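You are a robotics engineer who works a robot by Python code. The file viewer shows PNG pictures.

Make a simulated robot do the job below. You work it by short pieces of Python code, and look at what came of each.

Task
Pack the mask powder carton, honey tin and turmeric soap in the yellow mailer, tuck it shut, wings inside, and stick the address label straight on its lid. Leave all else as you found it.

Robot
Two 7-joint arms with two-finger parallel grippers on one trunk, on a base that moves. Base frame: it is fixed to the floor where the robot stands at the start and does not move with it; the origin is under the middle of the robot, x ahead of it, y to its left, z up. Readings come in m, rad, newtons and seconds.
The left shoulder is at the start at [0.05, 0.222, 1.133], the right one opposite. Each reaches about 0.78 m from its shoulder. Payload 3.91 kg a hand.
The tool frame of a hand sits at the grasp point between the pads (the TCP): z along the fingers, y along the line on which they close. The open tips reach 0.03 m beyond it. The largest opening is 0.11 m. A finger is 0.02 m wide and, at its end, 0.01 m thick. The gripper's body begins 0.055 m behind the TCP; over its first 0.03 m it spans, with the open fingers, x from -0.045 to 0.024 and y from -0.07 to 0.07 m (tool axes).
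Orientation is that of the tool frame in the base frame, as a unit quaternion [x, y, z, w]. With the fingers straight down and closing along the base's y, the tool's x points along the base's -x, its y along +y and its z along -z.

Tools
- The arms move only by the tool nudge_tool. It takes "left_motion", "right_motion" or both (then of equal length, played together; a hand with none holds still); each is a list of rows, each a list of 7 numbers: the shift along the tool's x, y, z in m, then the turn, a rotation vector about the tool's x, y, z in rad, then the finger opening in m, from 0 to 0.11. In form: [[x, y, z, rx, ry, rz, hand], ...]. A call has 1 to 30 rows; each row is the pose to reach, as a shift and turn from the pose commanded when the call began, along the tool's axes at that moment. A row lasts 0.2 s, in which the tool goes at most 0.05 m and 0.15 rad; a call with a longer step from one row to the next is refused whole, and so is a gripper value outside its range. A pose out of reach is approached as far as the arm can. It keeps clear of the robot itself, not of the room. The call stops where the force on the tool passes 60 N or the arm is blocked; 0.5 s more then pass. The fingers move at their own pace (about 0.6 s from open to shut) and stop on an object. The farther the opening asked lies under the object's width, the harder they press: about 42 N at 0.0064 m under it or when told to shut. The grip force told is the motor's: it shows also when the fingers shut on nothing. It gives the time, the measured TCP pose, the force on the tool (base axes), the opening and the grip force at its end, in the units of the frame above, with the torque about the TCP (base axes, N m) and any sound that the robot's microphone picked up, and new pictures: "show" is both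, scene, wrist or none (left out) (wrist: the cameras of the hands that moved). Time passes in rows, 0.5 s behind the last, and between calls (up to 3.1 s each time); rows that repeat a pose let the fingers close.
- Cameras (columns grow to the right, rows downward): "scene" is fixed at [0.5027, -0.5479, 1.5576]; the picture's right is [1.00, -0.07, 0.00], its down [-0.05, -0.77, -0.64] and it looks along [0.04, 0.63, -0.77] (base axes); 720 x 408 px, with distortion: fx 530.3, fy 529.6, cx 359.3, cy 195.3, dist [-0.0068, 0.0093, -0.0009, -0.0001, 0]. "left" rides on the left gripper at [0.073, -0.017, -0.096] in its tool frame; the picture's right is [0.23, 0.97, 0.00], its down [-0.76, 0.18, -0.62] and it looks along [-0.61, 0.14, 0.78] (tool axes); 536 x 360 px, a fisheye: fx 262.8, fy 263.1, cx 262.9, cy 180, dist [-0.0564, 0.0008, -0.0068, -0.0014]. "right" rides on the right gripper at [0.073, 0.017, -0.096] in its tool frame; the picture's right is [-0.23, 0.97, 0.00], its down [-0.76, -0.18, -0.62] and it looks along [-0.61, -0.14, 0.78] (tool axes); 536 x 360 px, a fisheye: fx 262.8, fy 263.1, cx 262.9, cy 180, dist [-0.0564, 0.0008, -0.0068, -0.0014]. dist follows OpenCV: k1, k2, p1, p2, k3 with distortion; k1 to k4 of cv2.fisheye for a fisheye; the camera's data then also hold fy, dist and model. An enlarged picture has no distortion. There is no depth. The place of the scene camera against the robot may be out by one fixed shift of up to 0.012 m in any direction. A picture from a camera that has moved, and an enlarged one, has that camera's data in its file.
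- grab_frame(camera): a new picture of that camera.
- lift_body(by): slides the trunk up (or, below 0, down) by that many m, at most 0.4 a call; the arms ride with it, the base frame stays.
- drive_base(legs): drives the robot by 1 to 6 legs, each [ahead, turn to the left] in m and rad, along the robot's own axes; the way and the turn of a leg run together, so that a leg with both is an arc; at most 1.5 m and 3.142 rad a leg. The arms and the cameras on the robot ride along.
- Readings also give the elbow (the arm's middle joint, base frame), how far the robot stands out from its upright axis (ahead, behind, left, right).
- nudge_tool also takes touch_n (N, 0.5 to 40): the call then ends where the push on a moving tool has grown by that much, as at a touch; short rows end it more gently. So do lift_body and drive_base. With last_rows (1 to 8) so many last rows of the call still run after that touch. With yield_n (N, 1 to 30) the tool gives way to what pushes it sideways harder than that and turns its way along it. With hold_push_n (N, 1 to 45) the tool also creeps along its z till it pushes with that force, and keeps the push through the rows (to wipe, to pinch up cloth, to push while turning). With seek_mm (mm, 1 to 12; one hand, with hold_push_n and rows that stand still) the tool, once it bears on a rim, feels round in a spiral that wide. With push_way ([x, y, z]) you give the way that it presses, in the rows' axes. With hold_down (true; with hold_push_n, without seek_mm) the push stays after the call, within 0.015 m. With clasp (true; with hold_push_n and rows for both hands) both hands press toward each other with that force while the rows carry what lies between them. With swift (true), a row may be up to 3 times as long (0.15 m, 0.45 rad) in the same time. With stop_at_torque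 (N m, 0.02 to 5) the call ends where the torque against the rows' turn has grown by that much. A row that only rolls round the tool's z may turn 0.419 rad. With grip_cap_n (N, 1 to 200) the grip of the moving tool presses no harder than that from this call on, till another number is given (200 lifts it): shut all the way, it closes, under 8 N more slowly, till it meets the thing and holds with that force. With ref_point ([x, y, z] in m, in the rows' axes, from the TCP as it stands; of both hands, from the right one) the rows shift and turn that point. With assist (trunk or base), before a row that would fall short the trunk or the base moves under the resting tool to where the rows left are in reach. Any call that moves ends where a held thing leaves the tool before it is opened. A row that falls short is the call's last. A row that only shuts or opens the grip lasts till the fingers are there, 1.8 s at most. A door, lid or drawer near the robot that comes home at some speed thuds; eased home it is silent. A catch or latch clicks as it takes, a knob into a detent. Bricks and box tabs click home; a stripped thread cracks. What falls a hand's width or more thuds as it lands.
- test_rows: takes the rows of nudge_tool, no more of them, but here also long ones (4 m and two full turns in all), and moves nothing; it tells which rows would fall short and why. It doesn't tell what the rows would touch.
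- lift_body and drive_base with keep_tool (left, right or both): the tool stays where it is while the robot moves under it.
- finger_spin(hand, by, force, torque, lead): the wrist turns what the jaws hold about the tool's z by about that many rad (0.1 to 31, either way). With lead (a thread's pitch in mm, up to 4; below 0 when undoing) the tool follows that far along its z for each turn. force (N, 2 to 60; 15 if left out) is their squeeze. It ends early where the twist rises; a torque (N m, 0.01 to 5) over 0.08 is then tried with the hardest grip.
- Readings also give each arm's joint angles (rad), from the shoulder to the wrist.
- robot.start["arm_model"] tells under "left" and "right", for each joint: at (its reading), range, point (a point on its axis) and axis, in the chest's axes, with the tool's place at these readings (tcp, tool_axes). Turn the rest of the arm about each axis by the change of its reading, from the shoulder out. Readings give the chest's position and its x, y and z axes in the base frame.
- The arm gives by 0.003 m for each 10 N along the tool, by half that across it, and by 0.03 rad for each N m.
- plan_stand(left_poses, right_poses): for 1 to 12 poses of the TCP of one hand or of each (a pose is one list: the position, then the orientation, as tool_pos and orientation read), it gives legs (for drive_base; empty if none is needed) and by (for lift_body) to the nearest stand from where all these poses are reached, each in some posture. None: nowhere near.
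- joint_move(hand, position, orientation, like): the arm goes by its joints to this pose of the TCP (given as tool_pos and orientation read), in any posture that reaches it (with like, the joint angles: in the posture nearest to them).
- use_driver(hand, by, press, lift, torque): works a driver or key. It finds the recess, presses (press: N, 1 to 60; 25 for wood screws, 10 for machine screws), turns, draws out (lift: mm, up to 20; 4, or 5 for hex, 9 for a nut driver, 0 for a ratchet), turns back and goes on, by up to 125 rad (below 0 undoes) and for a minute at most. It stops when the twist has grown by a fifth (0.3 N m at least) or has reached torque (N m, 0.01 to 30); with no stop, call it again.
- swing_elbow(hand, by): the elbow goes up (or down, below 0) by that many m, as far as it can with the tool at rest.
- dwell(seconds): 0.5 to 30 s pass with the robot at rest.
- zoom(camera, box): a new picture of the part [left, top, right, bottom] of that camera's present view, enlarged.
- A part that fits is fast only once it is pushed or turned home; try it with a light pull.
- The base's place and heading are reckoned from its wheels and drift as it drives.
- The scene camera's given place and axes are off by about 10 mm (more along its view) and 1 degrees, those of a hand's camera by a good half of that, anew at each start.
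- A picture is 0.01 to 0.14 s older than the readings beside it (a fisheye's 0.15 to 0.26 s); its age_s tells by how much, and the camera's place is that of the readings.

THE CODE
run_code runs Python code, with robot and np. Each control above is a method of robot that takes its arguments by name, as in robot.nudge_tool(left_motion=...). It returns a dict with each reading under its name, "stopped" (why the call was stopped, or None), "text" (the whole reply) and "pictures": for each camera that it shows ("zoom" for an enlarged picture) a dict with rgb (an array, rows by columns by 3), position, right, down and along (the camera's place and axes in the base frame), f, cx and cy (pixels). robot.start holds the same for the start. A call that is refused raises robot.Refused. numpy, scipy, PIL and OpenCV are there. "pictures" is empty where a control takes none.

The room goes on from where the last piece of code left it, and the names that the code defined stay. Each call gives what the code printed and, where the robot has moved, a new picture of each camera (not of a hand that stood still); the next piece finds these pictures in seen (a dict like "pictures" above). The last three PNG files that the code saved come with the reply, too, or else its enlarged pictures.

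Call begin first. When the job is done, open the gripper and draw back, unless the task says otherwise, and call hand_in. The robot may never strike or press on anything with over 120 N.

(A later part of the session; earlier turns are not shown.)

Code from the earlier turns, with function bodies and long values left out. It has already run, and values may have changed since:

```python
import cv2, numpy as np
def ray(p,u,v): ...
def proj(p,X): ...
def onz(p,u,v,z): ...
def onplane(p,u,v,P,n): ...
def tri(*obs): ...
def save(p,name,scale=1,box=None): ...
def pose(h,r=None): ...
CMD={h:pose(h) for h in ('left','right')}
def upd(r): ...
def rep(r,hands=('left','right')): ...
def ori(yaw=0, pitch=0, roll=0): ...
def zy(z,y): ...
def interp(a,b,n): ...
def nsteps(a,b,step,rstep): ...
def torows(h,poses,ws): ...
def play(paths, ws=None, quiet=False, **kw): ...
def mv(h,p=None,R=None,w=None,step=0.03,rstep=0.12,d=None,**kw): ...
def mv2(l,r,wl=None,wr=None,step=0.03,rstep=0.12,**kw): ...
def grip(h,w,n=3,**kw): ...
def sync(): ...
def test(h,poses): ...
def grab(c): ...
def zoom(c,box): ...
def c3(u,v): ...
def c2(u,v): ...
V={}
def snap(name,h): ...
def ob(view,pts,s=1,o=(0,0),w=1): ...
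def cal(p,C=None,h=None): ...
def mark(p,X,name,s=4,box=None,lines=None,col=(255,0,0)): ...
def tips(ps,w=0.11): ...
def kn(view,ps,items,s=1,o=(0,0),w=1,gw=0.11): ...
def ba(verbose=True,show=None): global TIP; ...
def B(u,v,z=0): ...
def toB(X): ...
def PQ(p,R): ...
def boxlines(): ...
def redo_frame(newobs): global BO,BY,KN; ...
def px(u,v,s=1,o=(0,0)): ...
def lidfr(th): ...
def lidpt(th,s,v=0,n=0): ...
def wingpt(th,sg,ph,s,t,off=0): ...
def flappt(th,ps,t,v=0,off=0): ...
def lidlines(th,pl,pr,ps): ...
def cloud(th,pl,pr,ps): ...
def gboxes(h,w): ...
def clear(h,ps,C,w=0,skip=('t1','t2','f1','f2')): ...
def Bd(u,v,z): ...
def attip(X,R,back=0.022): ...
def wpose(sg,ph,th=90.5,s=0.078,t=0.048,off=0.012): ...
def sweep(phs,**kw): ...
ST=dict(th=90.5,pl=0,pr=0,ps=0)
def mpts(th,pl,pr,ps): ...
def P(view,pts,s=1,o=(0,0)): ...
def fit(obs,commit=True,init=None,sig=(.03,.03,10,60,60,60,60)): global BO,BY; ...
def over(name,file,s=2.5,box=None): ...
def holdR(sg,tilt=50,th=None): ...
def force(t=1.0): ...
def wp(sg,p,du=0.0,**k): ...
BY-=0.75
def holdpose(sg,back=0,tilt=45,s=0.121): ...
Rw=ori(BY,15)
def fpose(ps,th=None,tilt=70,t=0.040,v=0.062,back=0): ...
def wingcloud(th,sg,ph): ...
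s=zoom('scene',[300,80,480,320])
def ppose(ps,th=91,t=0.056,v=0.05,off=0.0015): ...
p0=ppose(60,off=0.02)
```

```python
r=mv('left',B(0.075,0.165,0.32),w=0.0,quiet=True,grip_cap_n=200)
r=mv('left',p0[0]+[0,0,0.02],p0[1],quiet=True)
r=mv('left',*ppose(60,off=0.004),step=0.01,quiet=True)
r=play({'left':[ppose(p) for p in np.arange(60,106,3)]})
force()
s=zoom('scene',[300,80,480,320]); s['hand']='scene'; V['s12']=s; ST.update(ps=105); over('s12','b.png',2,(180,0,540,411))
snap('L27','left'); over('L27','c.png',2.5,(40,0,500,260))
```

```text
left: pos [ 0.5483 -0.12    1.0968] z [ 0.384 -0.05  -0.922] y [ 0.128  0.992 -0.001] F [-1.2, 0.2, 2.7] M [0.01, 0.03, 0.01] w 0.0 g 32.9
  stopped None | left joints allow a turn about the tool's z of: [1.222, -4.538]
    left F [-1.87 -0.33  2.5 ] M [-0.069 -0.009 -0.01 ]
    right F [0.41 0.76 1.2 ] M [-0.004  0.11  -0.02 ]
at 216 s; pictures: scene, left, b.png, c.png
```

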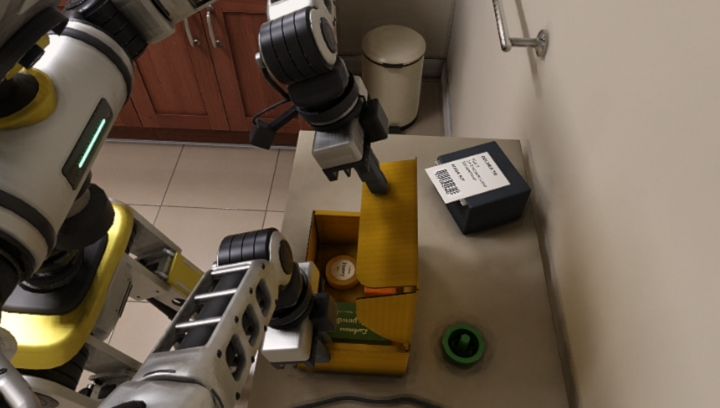

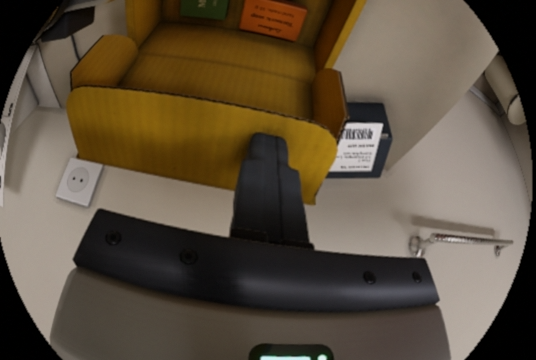

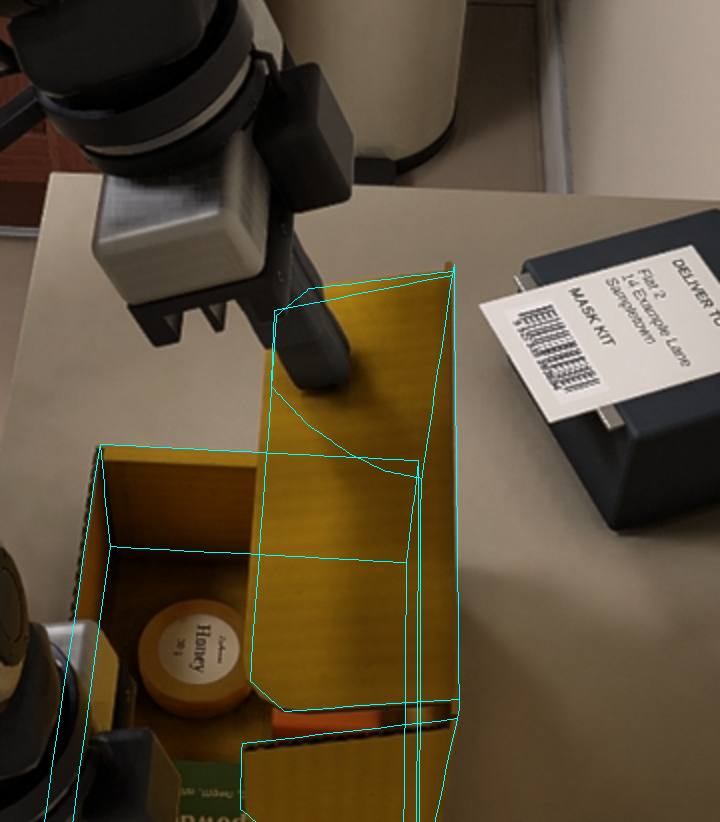

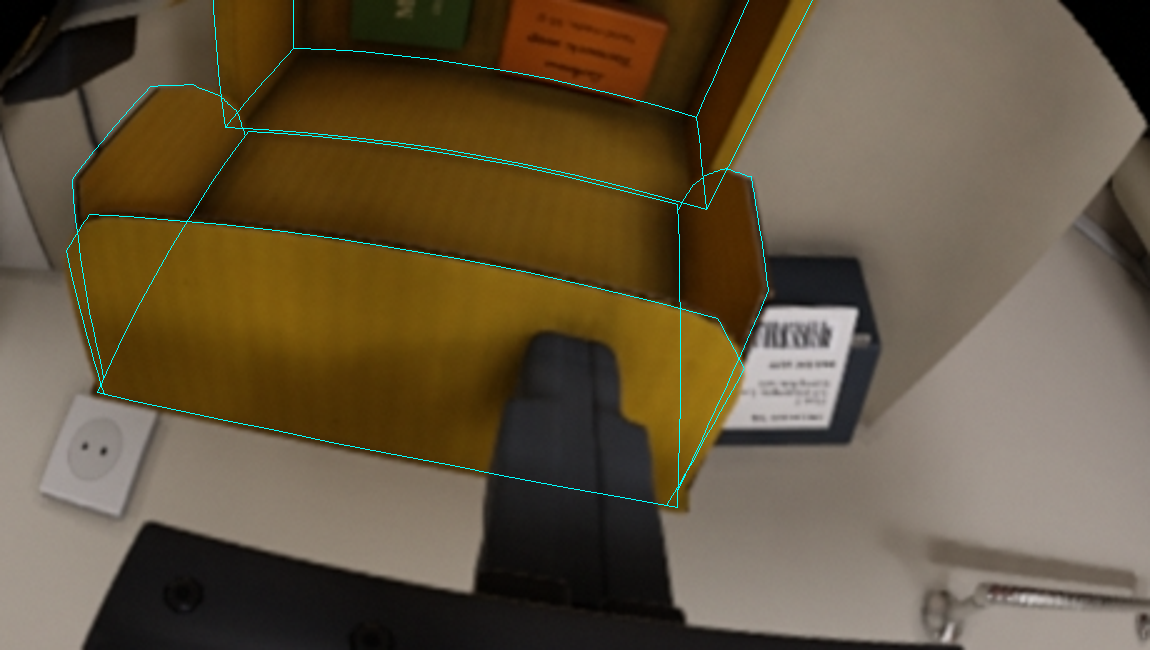

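```python
r=play({'left':[ppose(p) for p in np.arange(106.5,127,1.5)]},touch_n=4)
force()
snap('L28','left'); ST.update(ps=126); over('L28','c.png',2.5,(40,0,500,260))
```

```text
left: pos [ 0.5518 -0.1204  1.0775] z [ 0.539 -0.069 -0.839] y [0.127 0.992 0.   ] F [-1.5, -0.2, 3.6] M [-0.02, 0.0, 0.03] w 0.0 g 32.3
  stopped None | left joints allow a turn about the tool's z of: [1.571, -4.712]
    left F [-1.4   0.73  3.6 ] M [ 0.015 -0.038 -0.01 ]
    right F [ 0.77 -0.51  0.5 ] M [-0.005  0.12  -0.03 ]
at 220 s; pictures: scene, left, c.png
```

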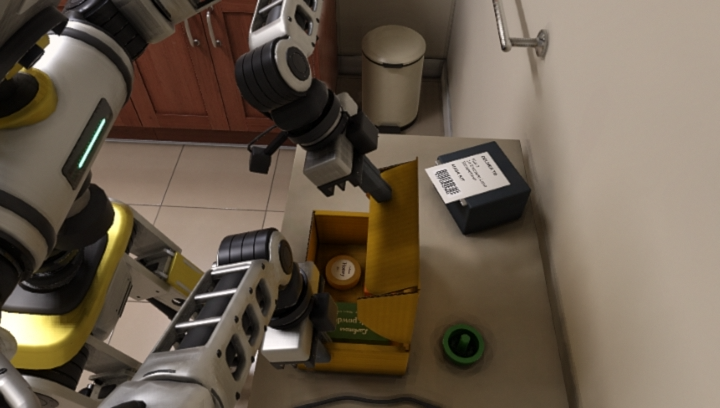

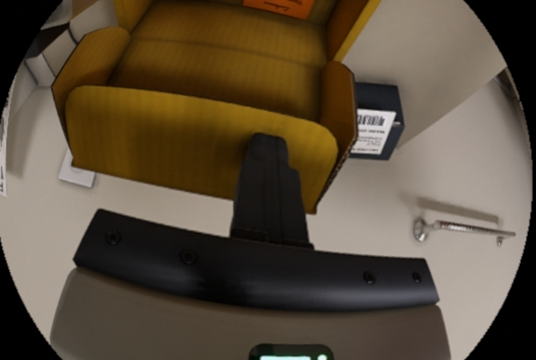

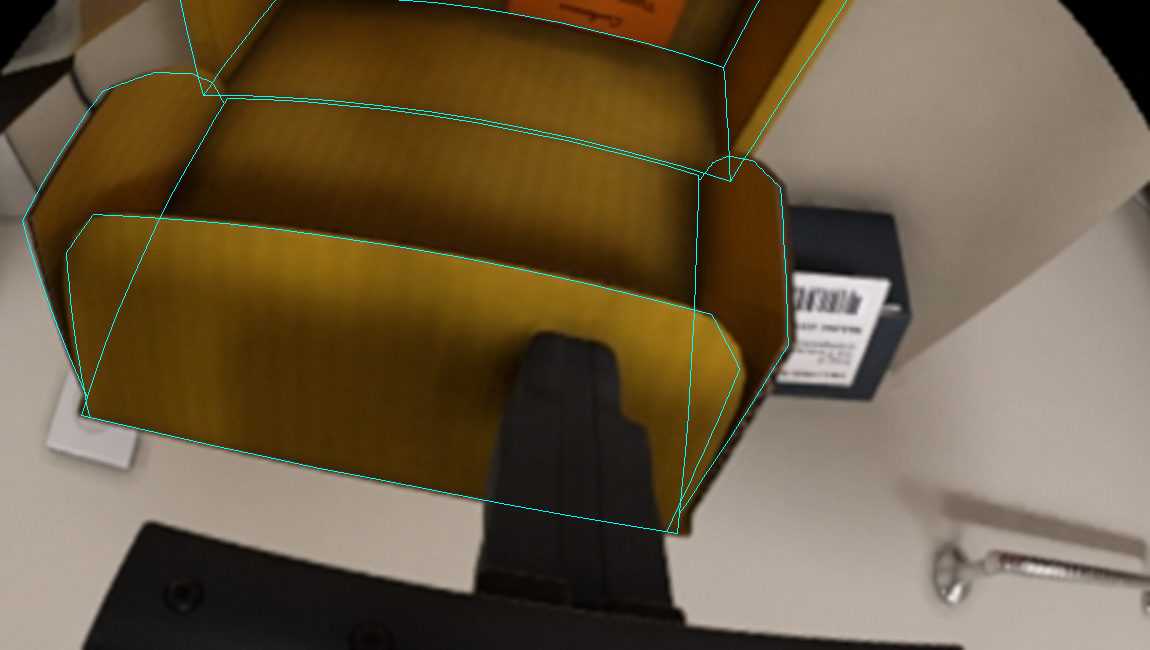

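```python
r=play({'left':[ppose(p) for p in np.arange(128,141,2)]},touch_n=6)
r=play({'left':[ppose(p) for p in np.arange(136,83,-4)]+[ppose(84,off=0.012),ppose(84,off=0.025)]})
snap('L29','left'); ST.update(ps=92); over('L29','c.png',2.5,(40,0,500,260))
s=zoom('scene',[280,100,470,390]); s['hand']='scene'; V['s13']=s; over('s13','b.png',2,(180,0,540,411))
```

```text
left: pos [ 0.5572 -0.1214  1.0685] z [ 0.643 -0.085 -0.761] y [ 0.125  0.992 -0.005] F [-1.3, 0.6, 7.5] M [0.03, -0.16, 0.03] w 0.0 g 32.5
  stopped None | left joints allow a turn about the tool's z of: [1.745, -4.712]
  left: pos [ 0.5563 -0.1213  1.1391] z [ 0.206 -0.023 -0.978] y [0.124 0.992 0.003] F [0.6, 0.5, -0.2] M [0.0, 0.02, 0.01] w 0.0 g 32.3
  stopped None | left joints allow a turn about the tool's z of: [1.222, -5.411]
at 225 s; pictures: scene, left, c.png, b.png
```

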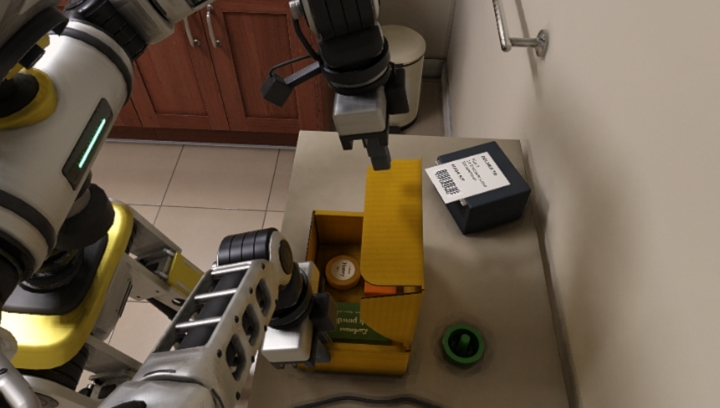

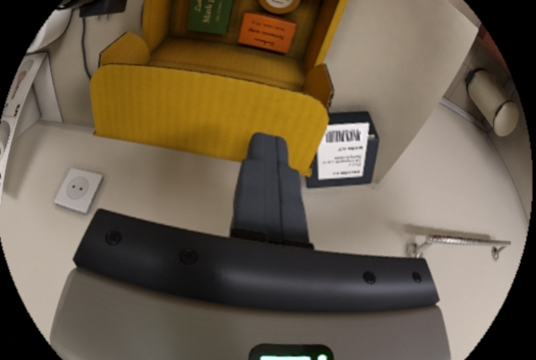

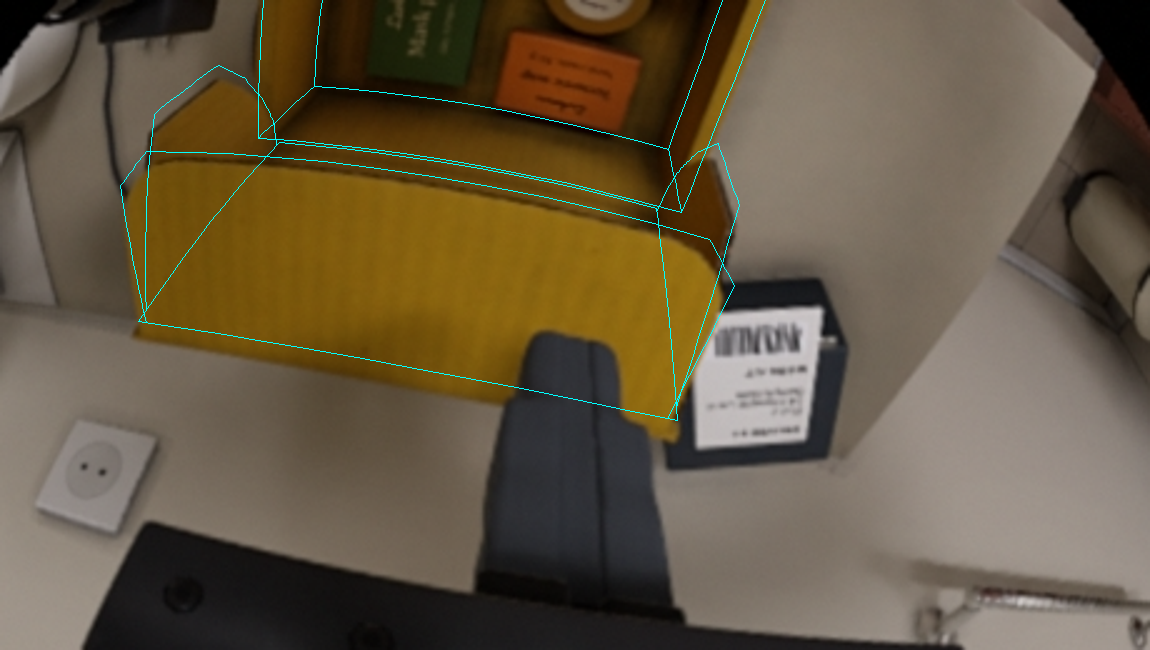

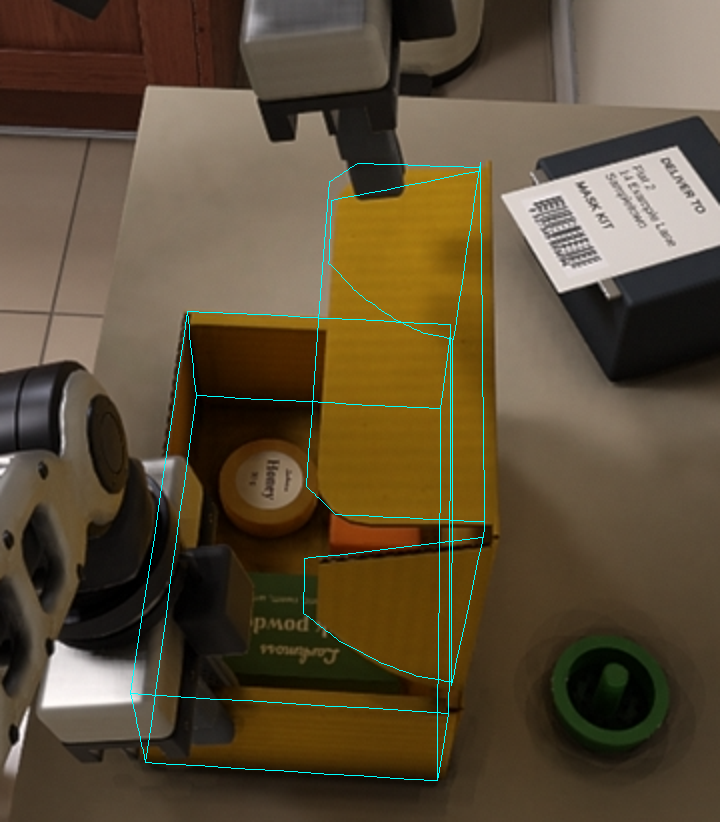

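```python
ST.update(th=92.5,ps=96)
r=grip('right',0.028,n=3,quiet=True)
r=mv('right',CMD['right'][0]-Rw.apply([0,0,0.055]),step=0.015,quiet=True)
r=mv('left',B(0.12,0.12,0.31),quiet=True)
RA=zy(Bd(0,-1,-1),Bd(-1,0,0))
def apose(th,s=0.12,v=0.04,off=0.0015): return B(*lidpt(th,s,v,-off))-RA.apply([-0.008,0.009,0.028]),RA
RB=ori(BY,35)
def bpose(X): return B(*X)-RB.apply([-0.008,0,0.028]),RB
test('left',[(B(0.18,0.10,0.29),RA)]+[apose(t) for t in (95,70,45,20,0)])
test('right',[bpose((-0.03,-0.06,0.12)),bpose((-0.02,-0.01,0.06)),bpose((-0.001,-0.01,0.055)),bpose((0.02,-0.02,0.125))])
r=mv('left',B(0.18,0.10,0.29),RA,quiet=True)
r=mv('right',*bpose((-0.03,-0.06,0.12)),quiet=True)
r=mv('right',*bpose((-0.02,-0.01,0.075)),w=0.06)
snap('R16','right'); over('R16','a.png',2.5,(60,0,520,260)); snap('L30','left'); over('L30','c.png',2.5,(140,0,536,260))
```

```text
every row is in reach
right hand would fall short: row 1, 2 (row 1: joint 4 at its end (1 is at the shoulder); short by 0.036 m and 0.157 rad; another posture of the arm reaches the last pose; with assist the robot looks for a place from which the rows are in reach)
  OFF right [ 0.0304 -0.0226 -0.0004] 0.15019015268982921
  right: pos [ 0.4291 -0.235   0.9986] z [ 0.442 -0.052 -0.896] y [0.121 0.993 0.002] F [0.2, -0.5, -0.1] M [0.0, -0.02, 0.02] w 0.028 g 0.0
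  stopped None | right hand out of reach, approached as far as the arm can: row 2 (row 2: joint 4 at its end (1 is at the shoulder); short by 0.01 m and 0.035 rad) / right joints allow a turn about the tool's z of: [4.363, -1.92]
  right: pos [ 0.4121 -0.1618  0.9532] z [ 0.564 -0.073 -0.823] y [ 0.122  0.992 -0.004] F [-0.4, -0.7, -0.7] M [0.02, -0.01, -0.01] w 0.0599 g 0.0
  stopped None | right joints allow a turn about the tool's z of: [4.014, -2.443]
at 234 s; pictures: scene, right, left, a.png, c.png
```

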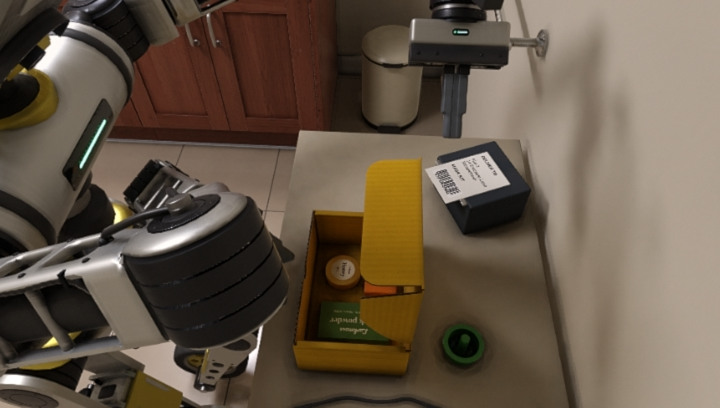

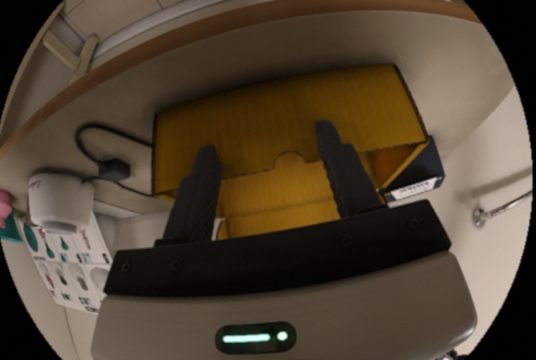

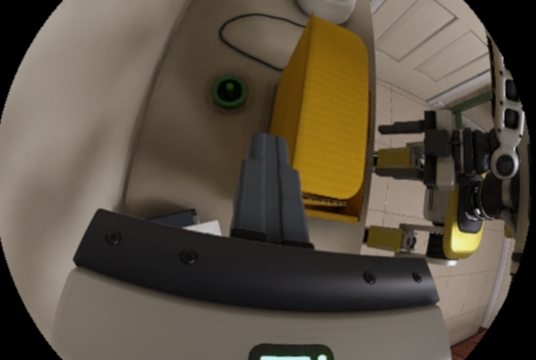

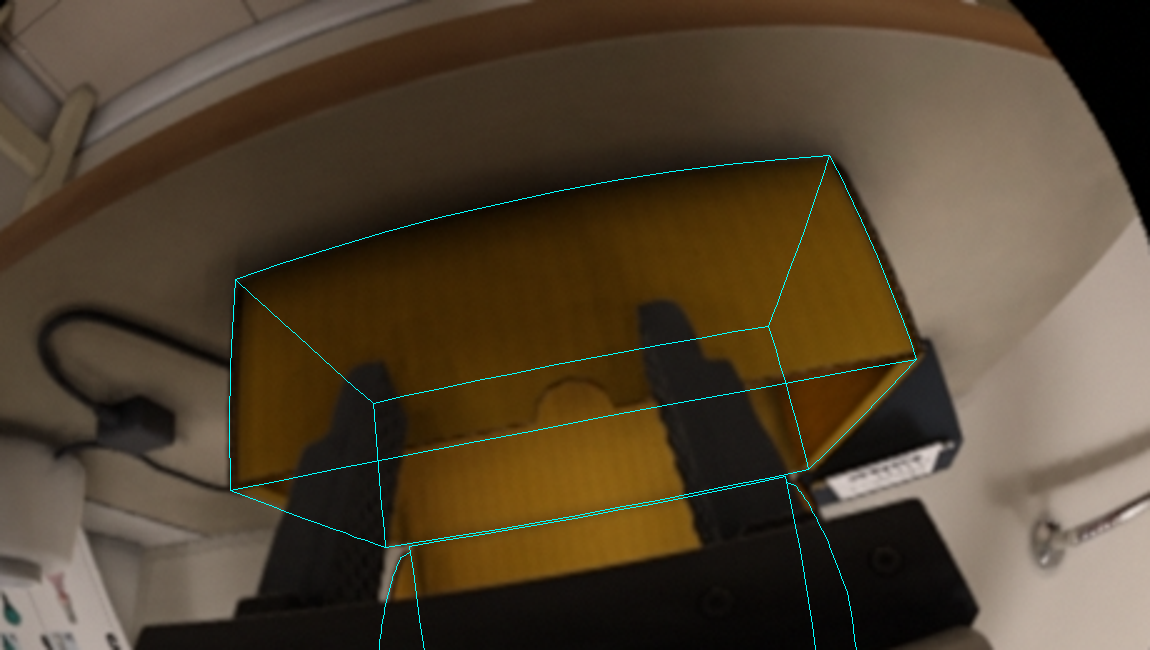

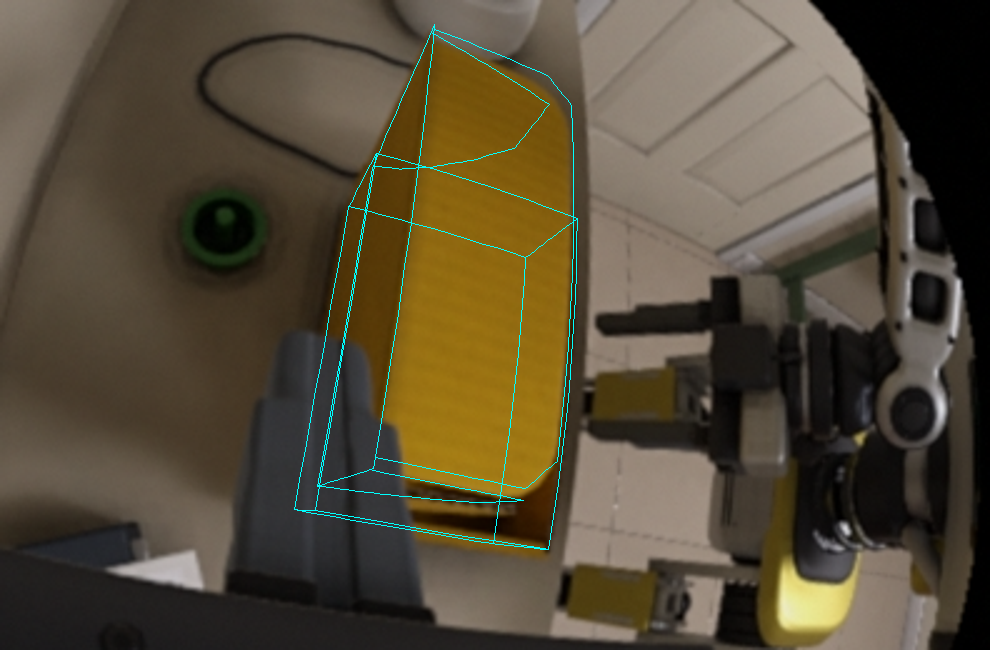

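```python
r=mv('right',*bpose((-0.003,-0.01,0.06)),step=0.005,quiet=True)
r=mv('left',*apose(101,0.128),step=0.015,quiet=True)
def sA(th): return float(np.interp(th,[0,60,92,100],[0.115,0.117,0.126,0.127]))
r=play({'left':[apose(t,sA(t)) for t in np.arange(98,59,-2)]})
force()
ST.update(th=60)
snap('L31','left'); over('L31','c.png',2.5,(140,0,536,260))
s=zoom('scene',[280,100,470,390]); s['hand']='scene'; V['s14']=s; over('s14','b.png',2,(180,0,540,411))
snap('R17','right'); over('R17','a.png',2.5,(60,0,520,260))
```

```text
left: pos [ 0.5571 -0.1181  1.0709] z [-0.085 -0.703 -0.706] y [-0.993  0.12   0.001] F [1.1, -0.9, 2.6] M [0.0, 0.01, 0.01] w 0.0 g 32.2
  stopped None | left joints allow a turn about the tool's z of: [2.443, -4.538]
    left F [1.75 0.52 0.4 ] M [-0.027 -0.024  0.03 ]
    right F [-0.6  -0.07  0.1 ] M [-0.019 -0.012  0.01 ]
at 242 s; pictures: scene, right, left, c.png, b.png, a.png
```

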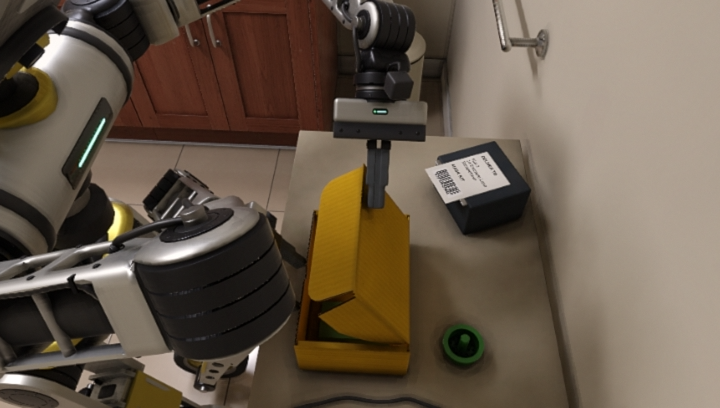

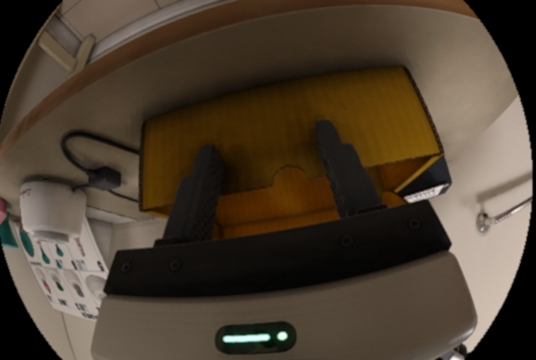

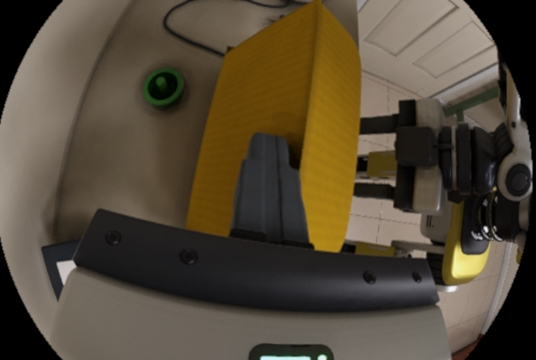

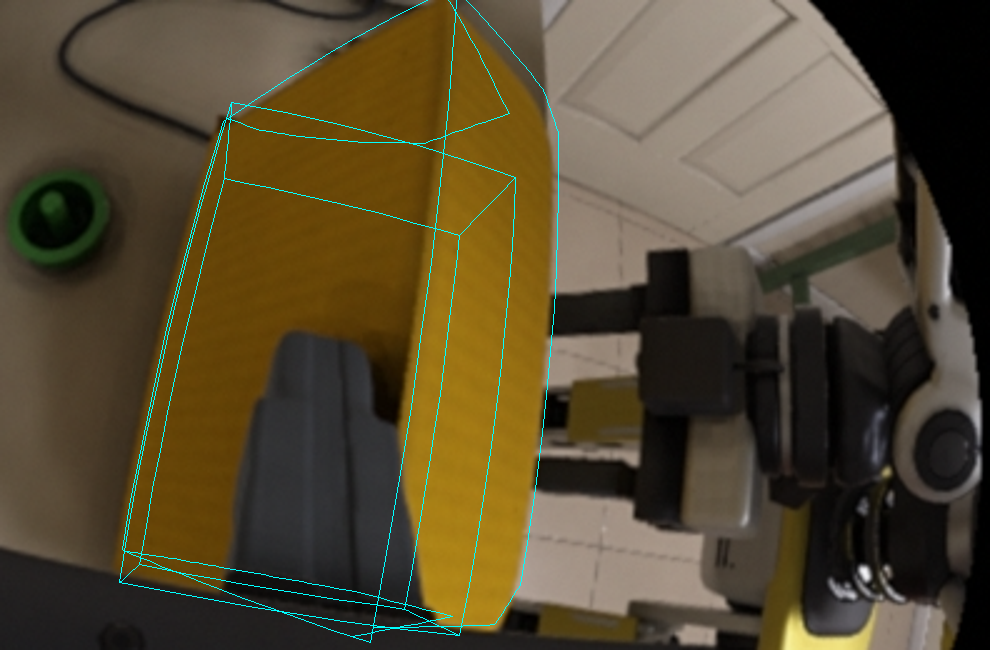

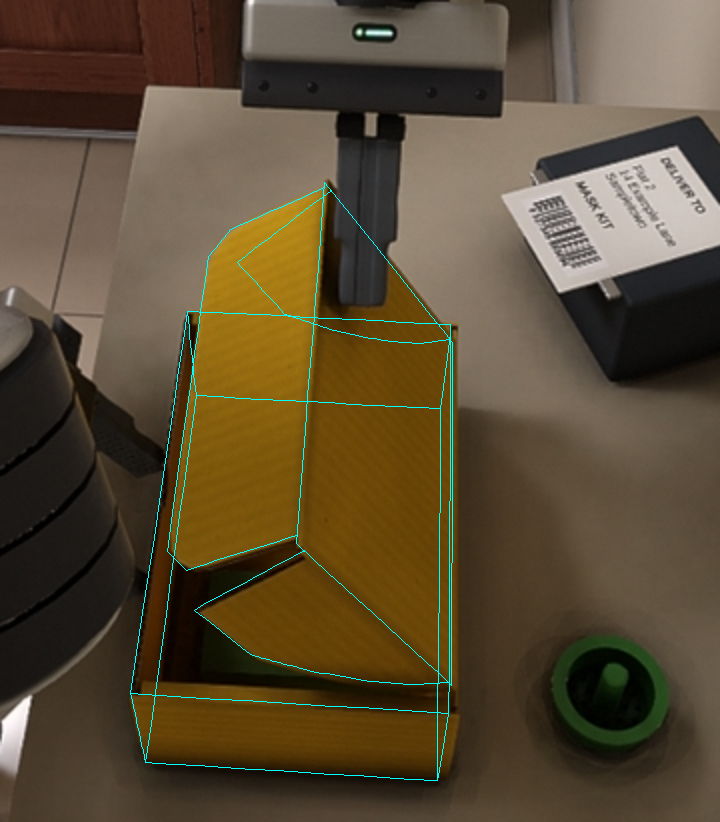

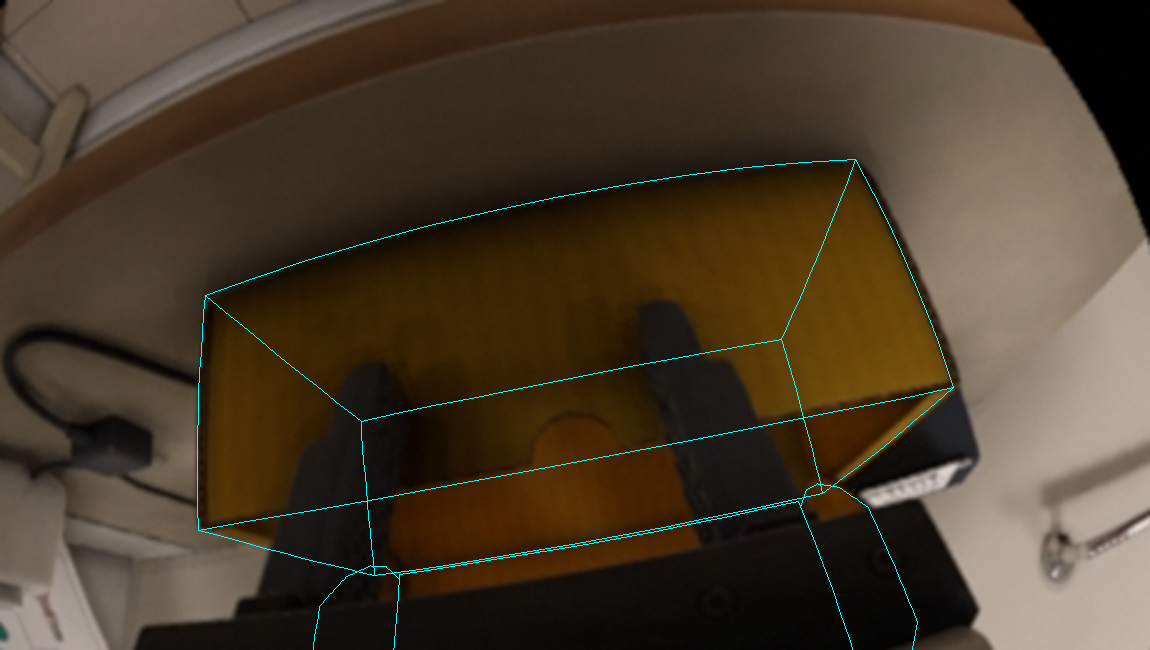

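```python
r=play({'left':[apose(t,sA(t)) for t in np.arange(58,35,-2)]},touch_n=5)
force()
ST.update(th=36)
snap('L32','left'); over('L32','c.png',2.5,(140,0,536,260))
s=zoom('scene',[280,150,450,390]); s['hand']='scene'; V['s15']=s; over('s15','b.png',2,(180,0,540,411))
snap('R18','right'); over('R18','a.png',2.5,(60,0,520,260))
```

```text
left: pos [ 0.5204 -0.1131  1.0363] z [-0.086 -0.7   -0.709] y [-0.993  0.121  0.   ] F [-0.6, -0.3, 2.3] M [-0.08, 0.05, -0.01] w 0.0 g 32.6
  stopped None | left joints allow a turn about the tool's z of: [2.443, -4.538]
    left F [0.36 0.35 2.6 ] M [-0.063  0.022  0.   ]
    right F [ 0.01 -0.1   0.5 ] M [-0.02  -0.002  0.05 ]
at 246 s; pictures: scene, left, c.png, b.png, a.png
```

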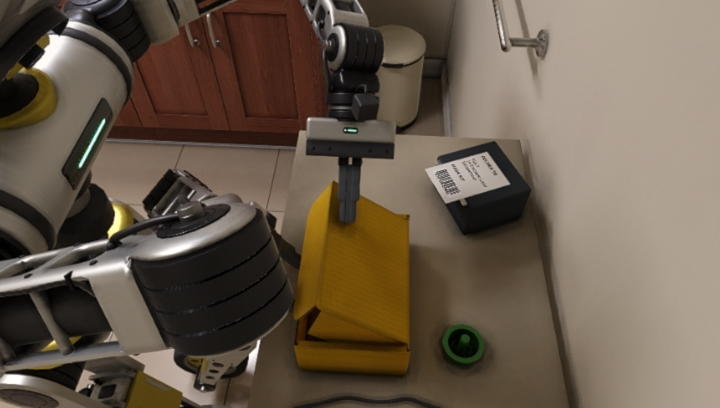

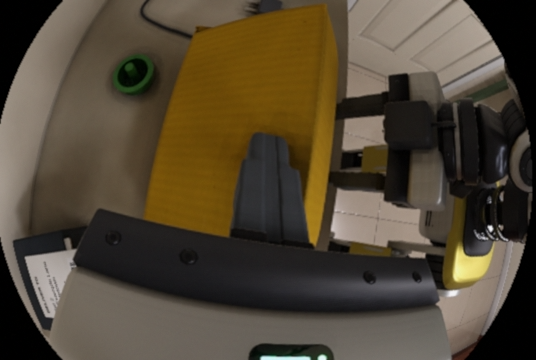

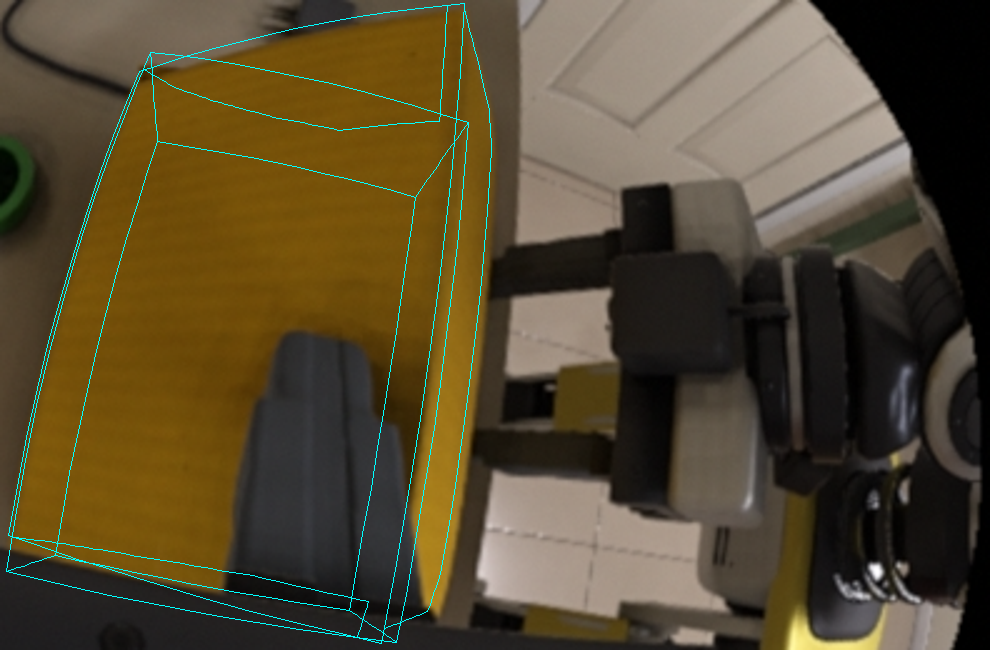

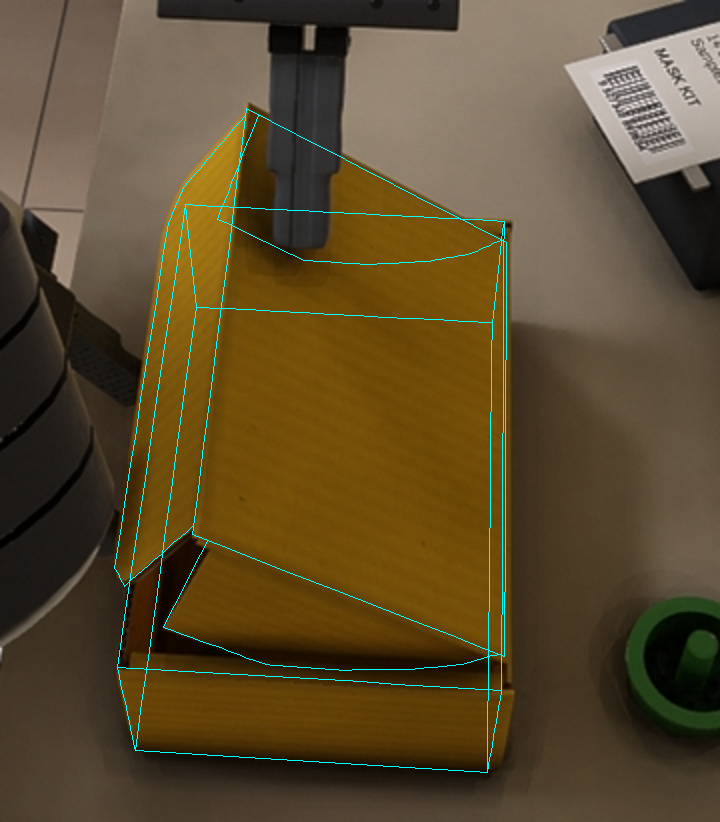

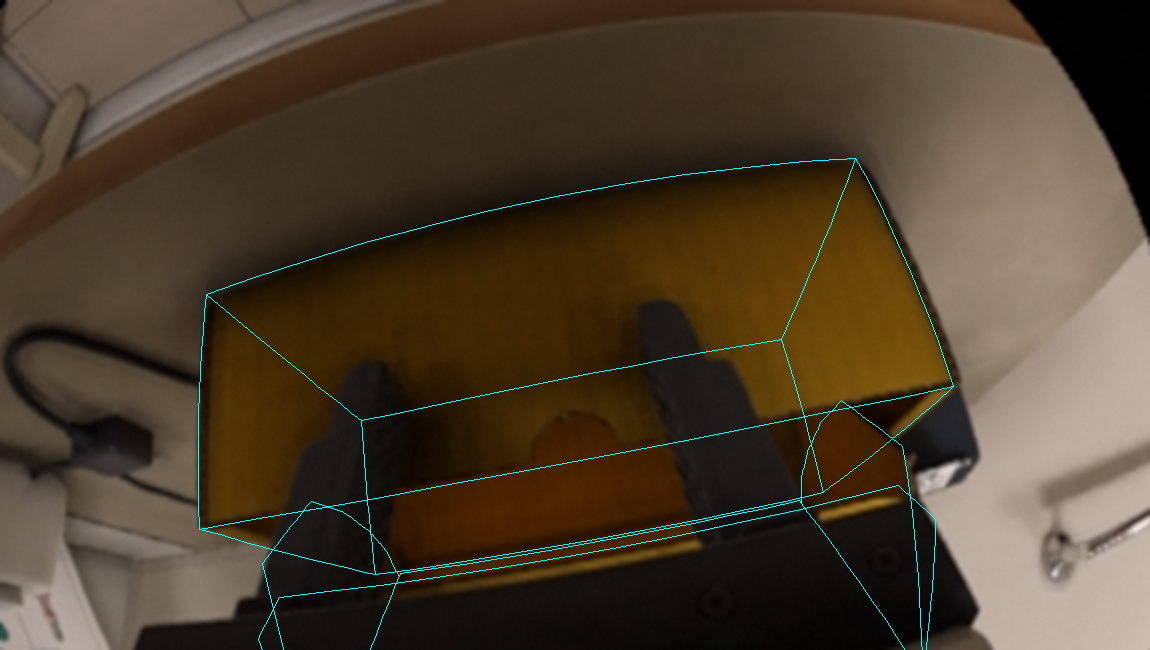

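```python
RB=ori(BY,27)
def bf(th,ps,t=0.033,off=0.002): return bpose(flappt(th,ps,t,-0.02,off))
path=[bpose((-0.012,-0.015,0.07)),bpose((-0.015,-0.02,0.13)),bf(36,96,off=0.008),bf(33,110),bf(22,107)]
t=test('right',path)
if 'every row' in t['text']:
    r=mv('right',*path[0],step=0.01,quiet=True); r=mv('right',*path[1],step=0.015,quiet=True); r=mv('right',*path[2],step=0.008,quiet=True)
    seq=[(36,96),(36,98),(36,100),(35.5,102),(35,104),(34.5,106),(34,108),(33,110),(32,110),(31,110)]
    r=play({'left':[apose(t,sA(t)) for t,p in seq],'right':[bf(t,p) for t,p in seq]})
    force()
    ST.update(th=31,ps=110)
    snap('L33','left'); over('L33','c.png',2.5,(140,0,536,260))
    s=zoom('scene',[280,150,450,390]); s['hand']='scene'; V['s16']=s; over('s16','b.png',2,(180,0,540,411))
    snap('R19','right'); over('R19','a.png',2.5,(60,0,520,260))
```

```text
every row is in reach
  left: pos [ 0.5165 -0.1124  1.0283] z [-0.086 -0.7   -0.709] y [-0.993  0.121  0.   ] F [0.0, -1.1, 1.4] M [-0.01, 0.0, 0.03] w 0.0 g 32.7
  right: pos [ 0.4503 -0.1787  1.0009] z [ 0.441 -0.054 -0.896] y [ 0.119  0.993 -0.001] F [-1.6, -0.2, 1.3] M [0.03, 0.04, 0.05] w 0.0599 g 0.0
  stopped None | left joints allow a turn about the tool's z of: [2.443, -4.538] / right joints allow a turn about the tool's z of: [4.189, -1.92]
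    left F [1.03 1.44 0.2 ] M [-0.027 -0.024 -0.02 ]
    right F [-1.64  0.2   0.3 ] M [-0.001  0.01   0.05 ]
at 252 s; pictures: scene, right, left, c.png, b.png, a.png
```

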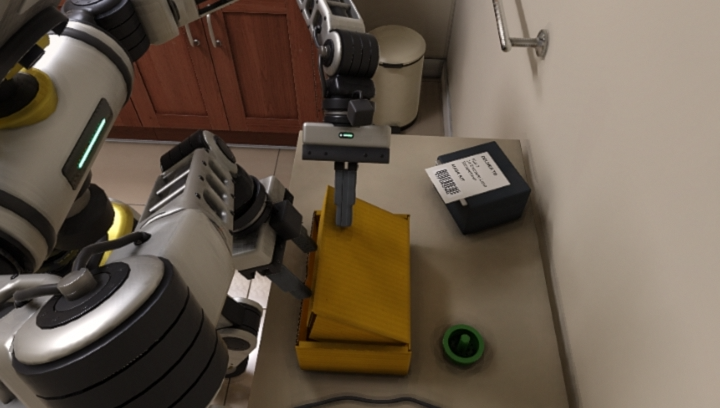

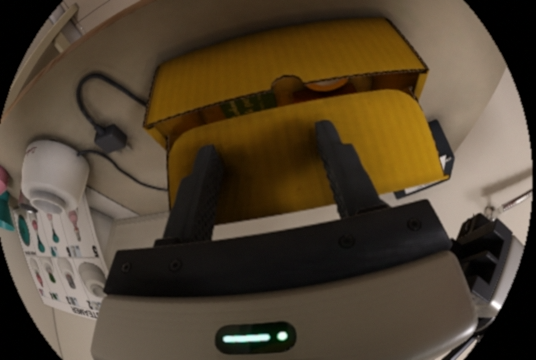

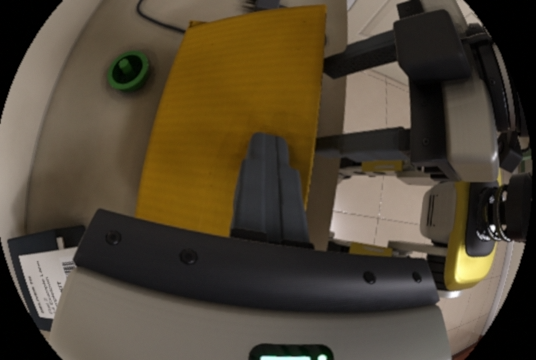

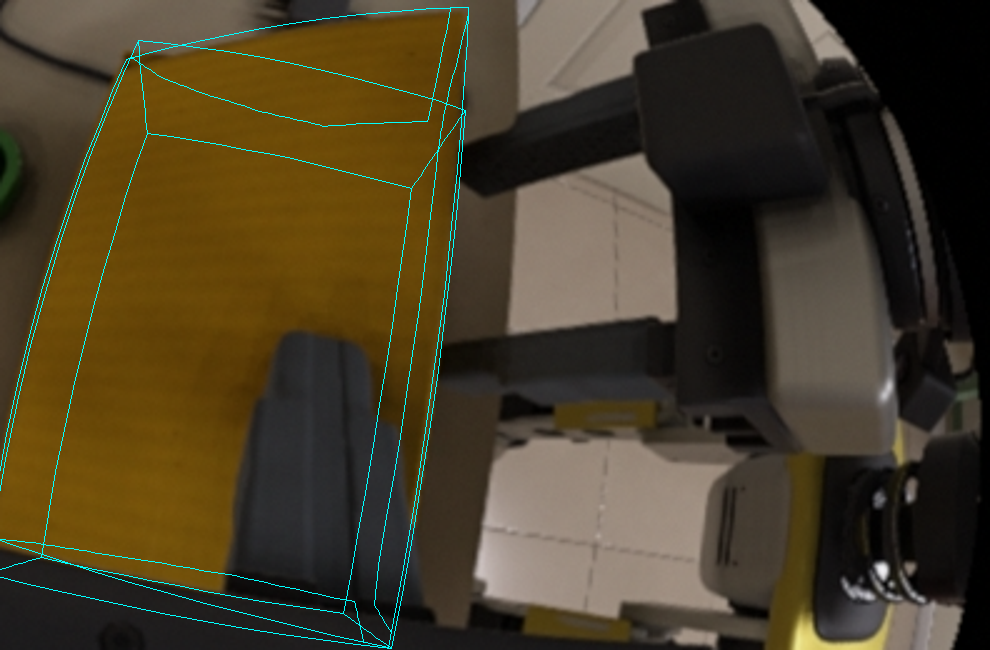

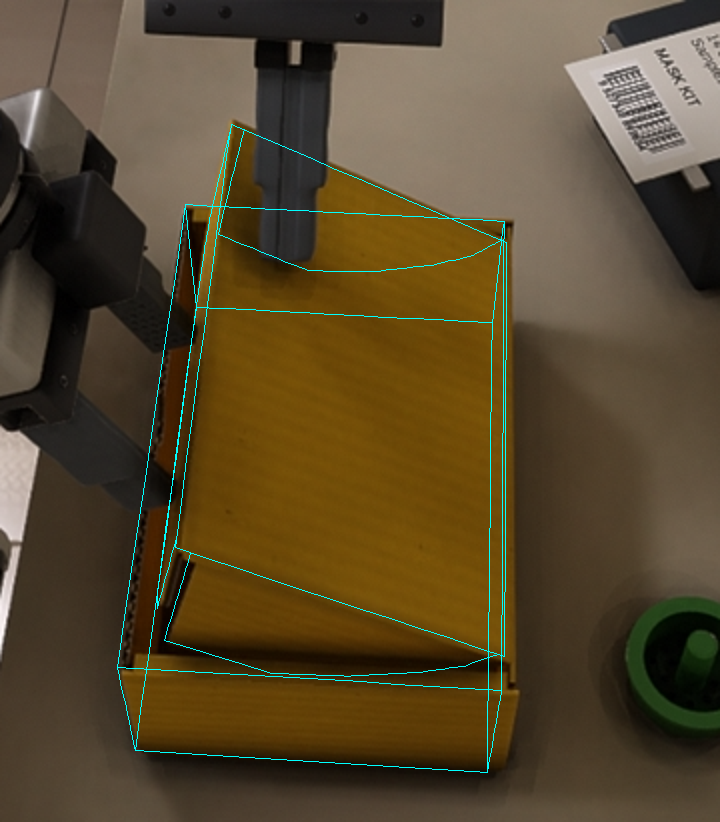

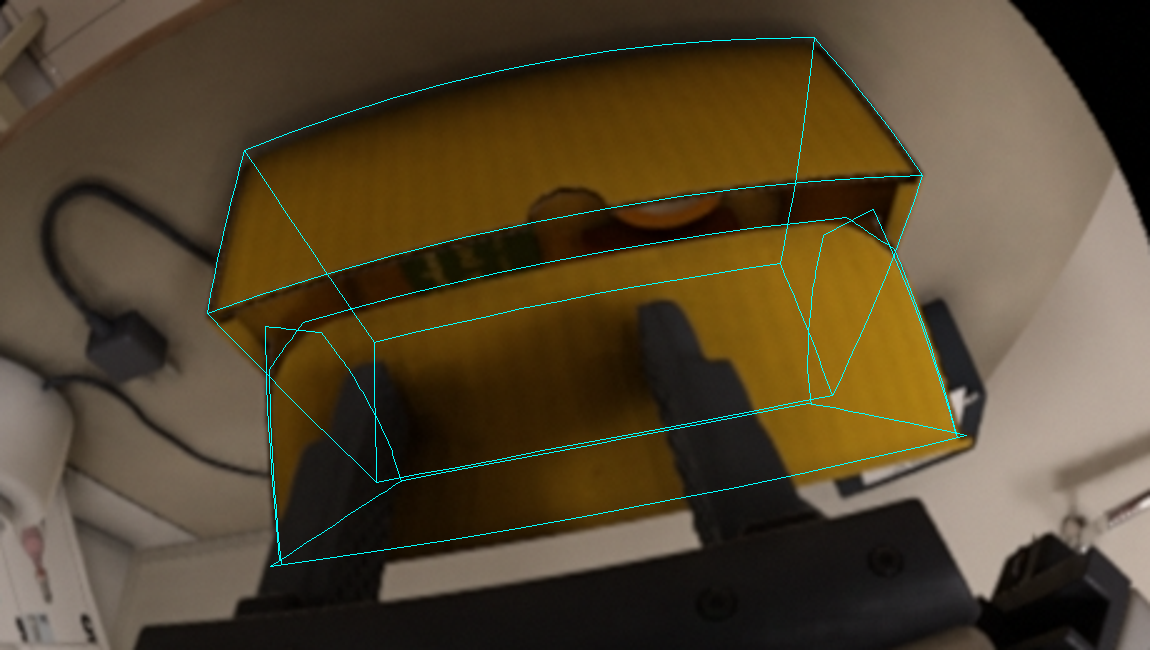

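```python
BO=B(0.0015,0,0)
seq=[(t,p) for t,p in zip(np.arange(30,21.5,-1),np.linspace(109.5,107,9))]
r=play({'left':[apose(t,sA(t)) for t,p in seq],'right':[bf(t,p) for t,p in seq]},touch_n=5)
snap('R20','right'); ST.update(th=22,ps=107); over('R20','a.png',2.5,(60,0,520,260))
if not r['bad']:
    r=mv('right',d=Bd(-0.02,0,0.004),step=0.004)
    force()
    snap('R21','right'); ST.update(th=22,ps=102); over('R21','c.png',2.5,(60,0,520,260))
    s=zoom('scene',[280,150,450,390]); s['hand']='scene'; V['s17']=s; save(s,'b.png',2,(180,0,540,411))
```

```text
left: pos [ 0.5092 -0.1111  1.0139] z [-0.087 -0.699 -0.709] y [-0.993  0.121  0.002] F [0.3, -0.2, 0.5] M [-0.03, 0.04, -0.02] w 0.0 g 31.9
  right: pos [ 0.4458 -0.1767  0.9804] z [ 0.441 -0.054 -0.896] y [ 0.119  0.993 -0.001] F [-1.7, 0.0, 0.0] M [0.02, 0.05, 0.01] w 0.0599 g 0.1
  stopped None | left joints allow a turn about the tool's z of: [2.443, -4.538] / right joints allow a turn about the tool's z of: [4.363, -2.094]
  right: pos [ 0.4257 -0.1745  0.986 ] z [ 0.445 -0.056 -0.894] y [ 0.122  0.993 -0.002] F [0.2, 0.0, -0.2] M [0.02, 0.01, -0.01] w 0.0599 g 0.1
  stopped None | right joints allow a turn about the tool's z of: [4.189, -2.094]
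    left F [-1.59 -0.2   2.  ] M [-0.032  0.016 -0.01 ]
    right F [ 0.16 -0.48  0.4 ] M [-0.019 -0.012  0.02 ]
at 257 s; pictures: scene, right, left, a.png, c.png, b.png
```

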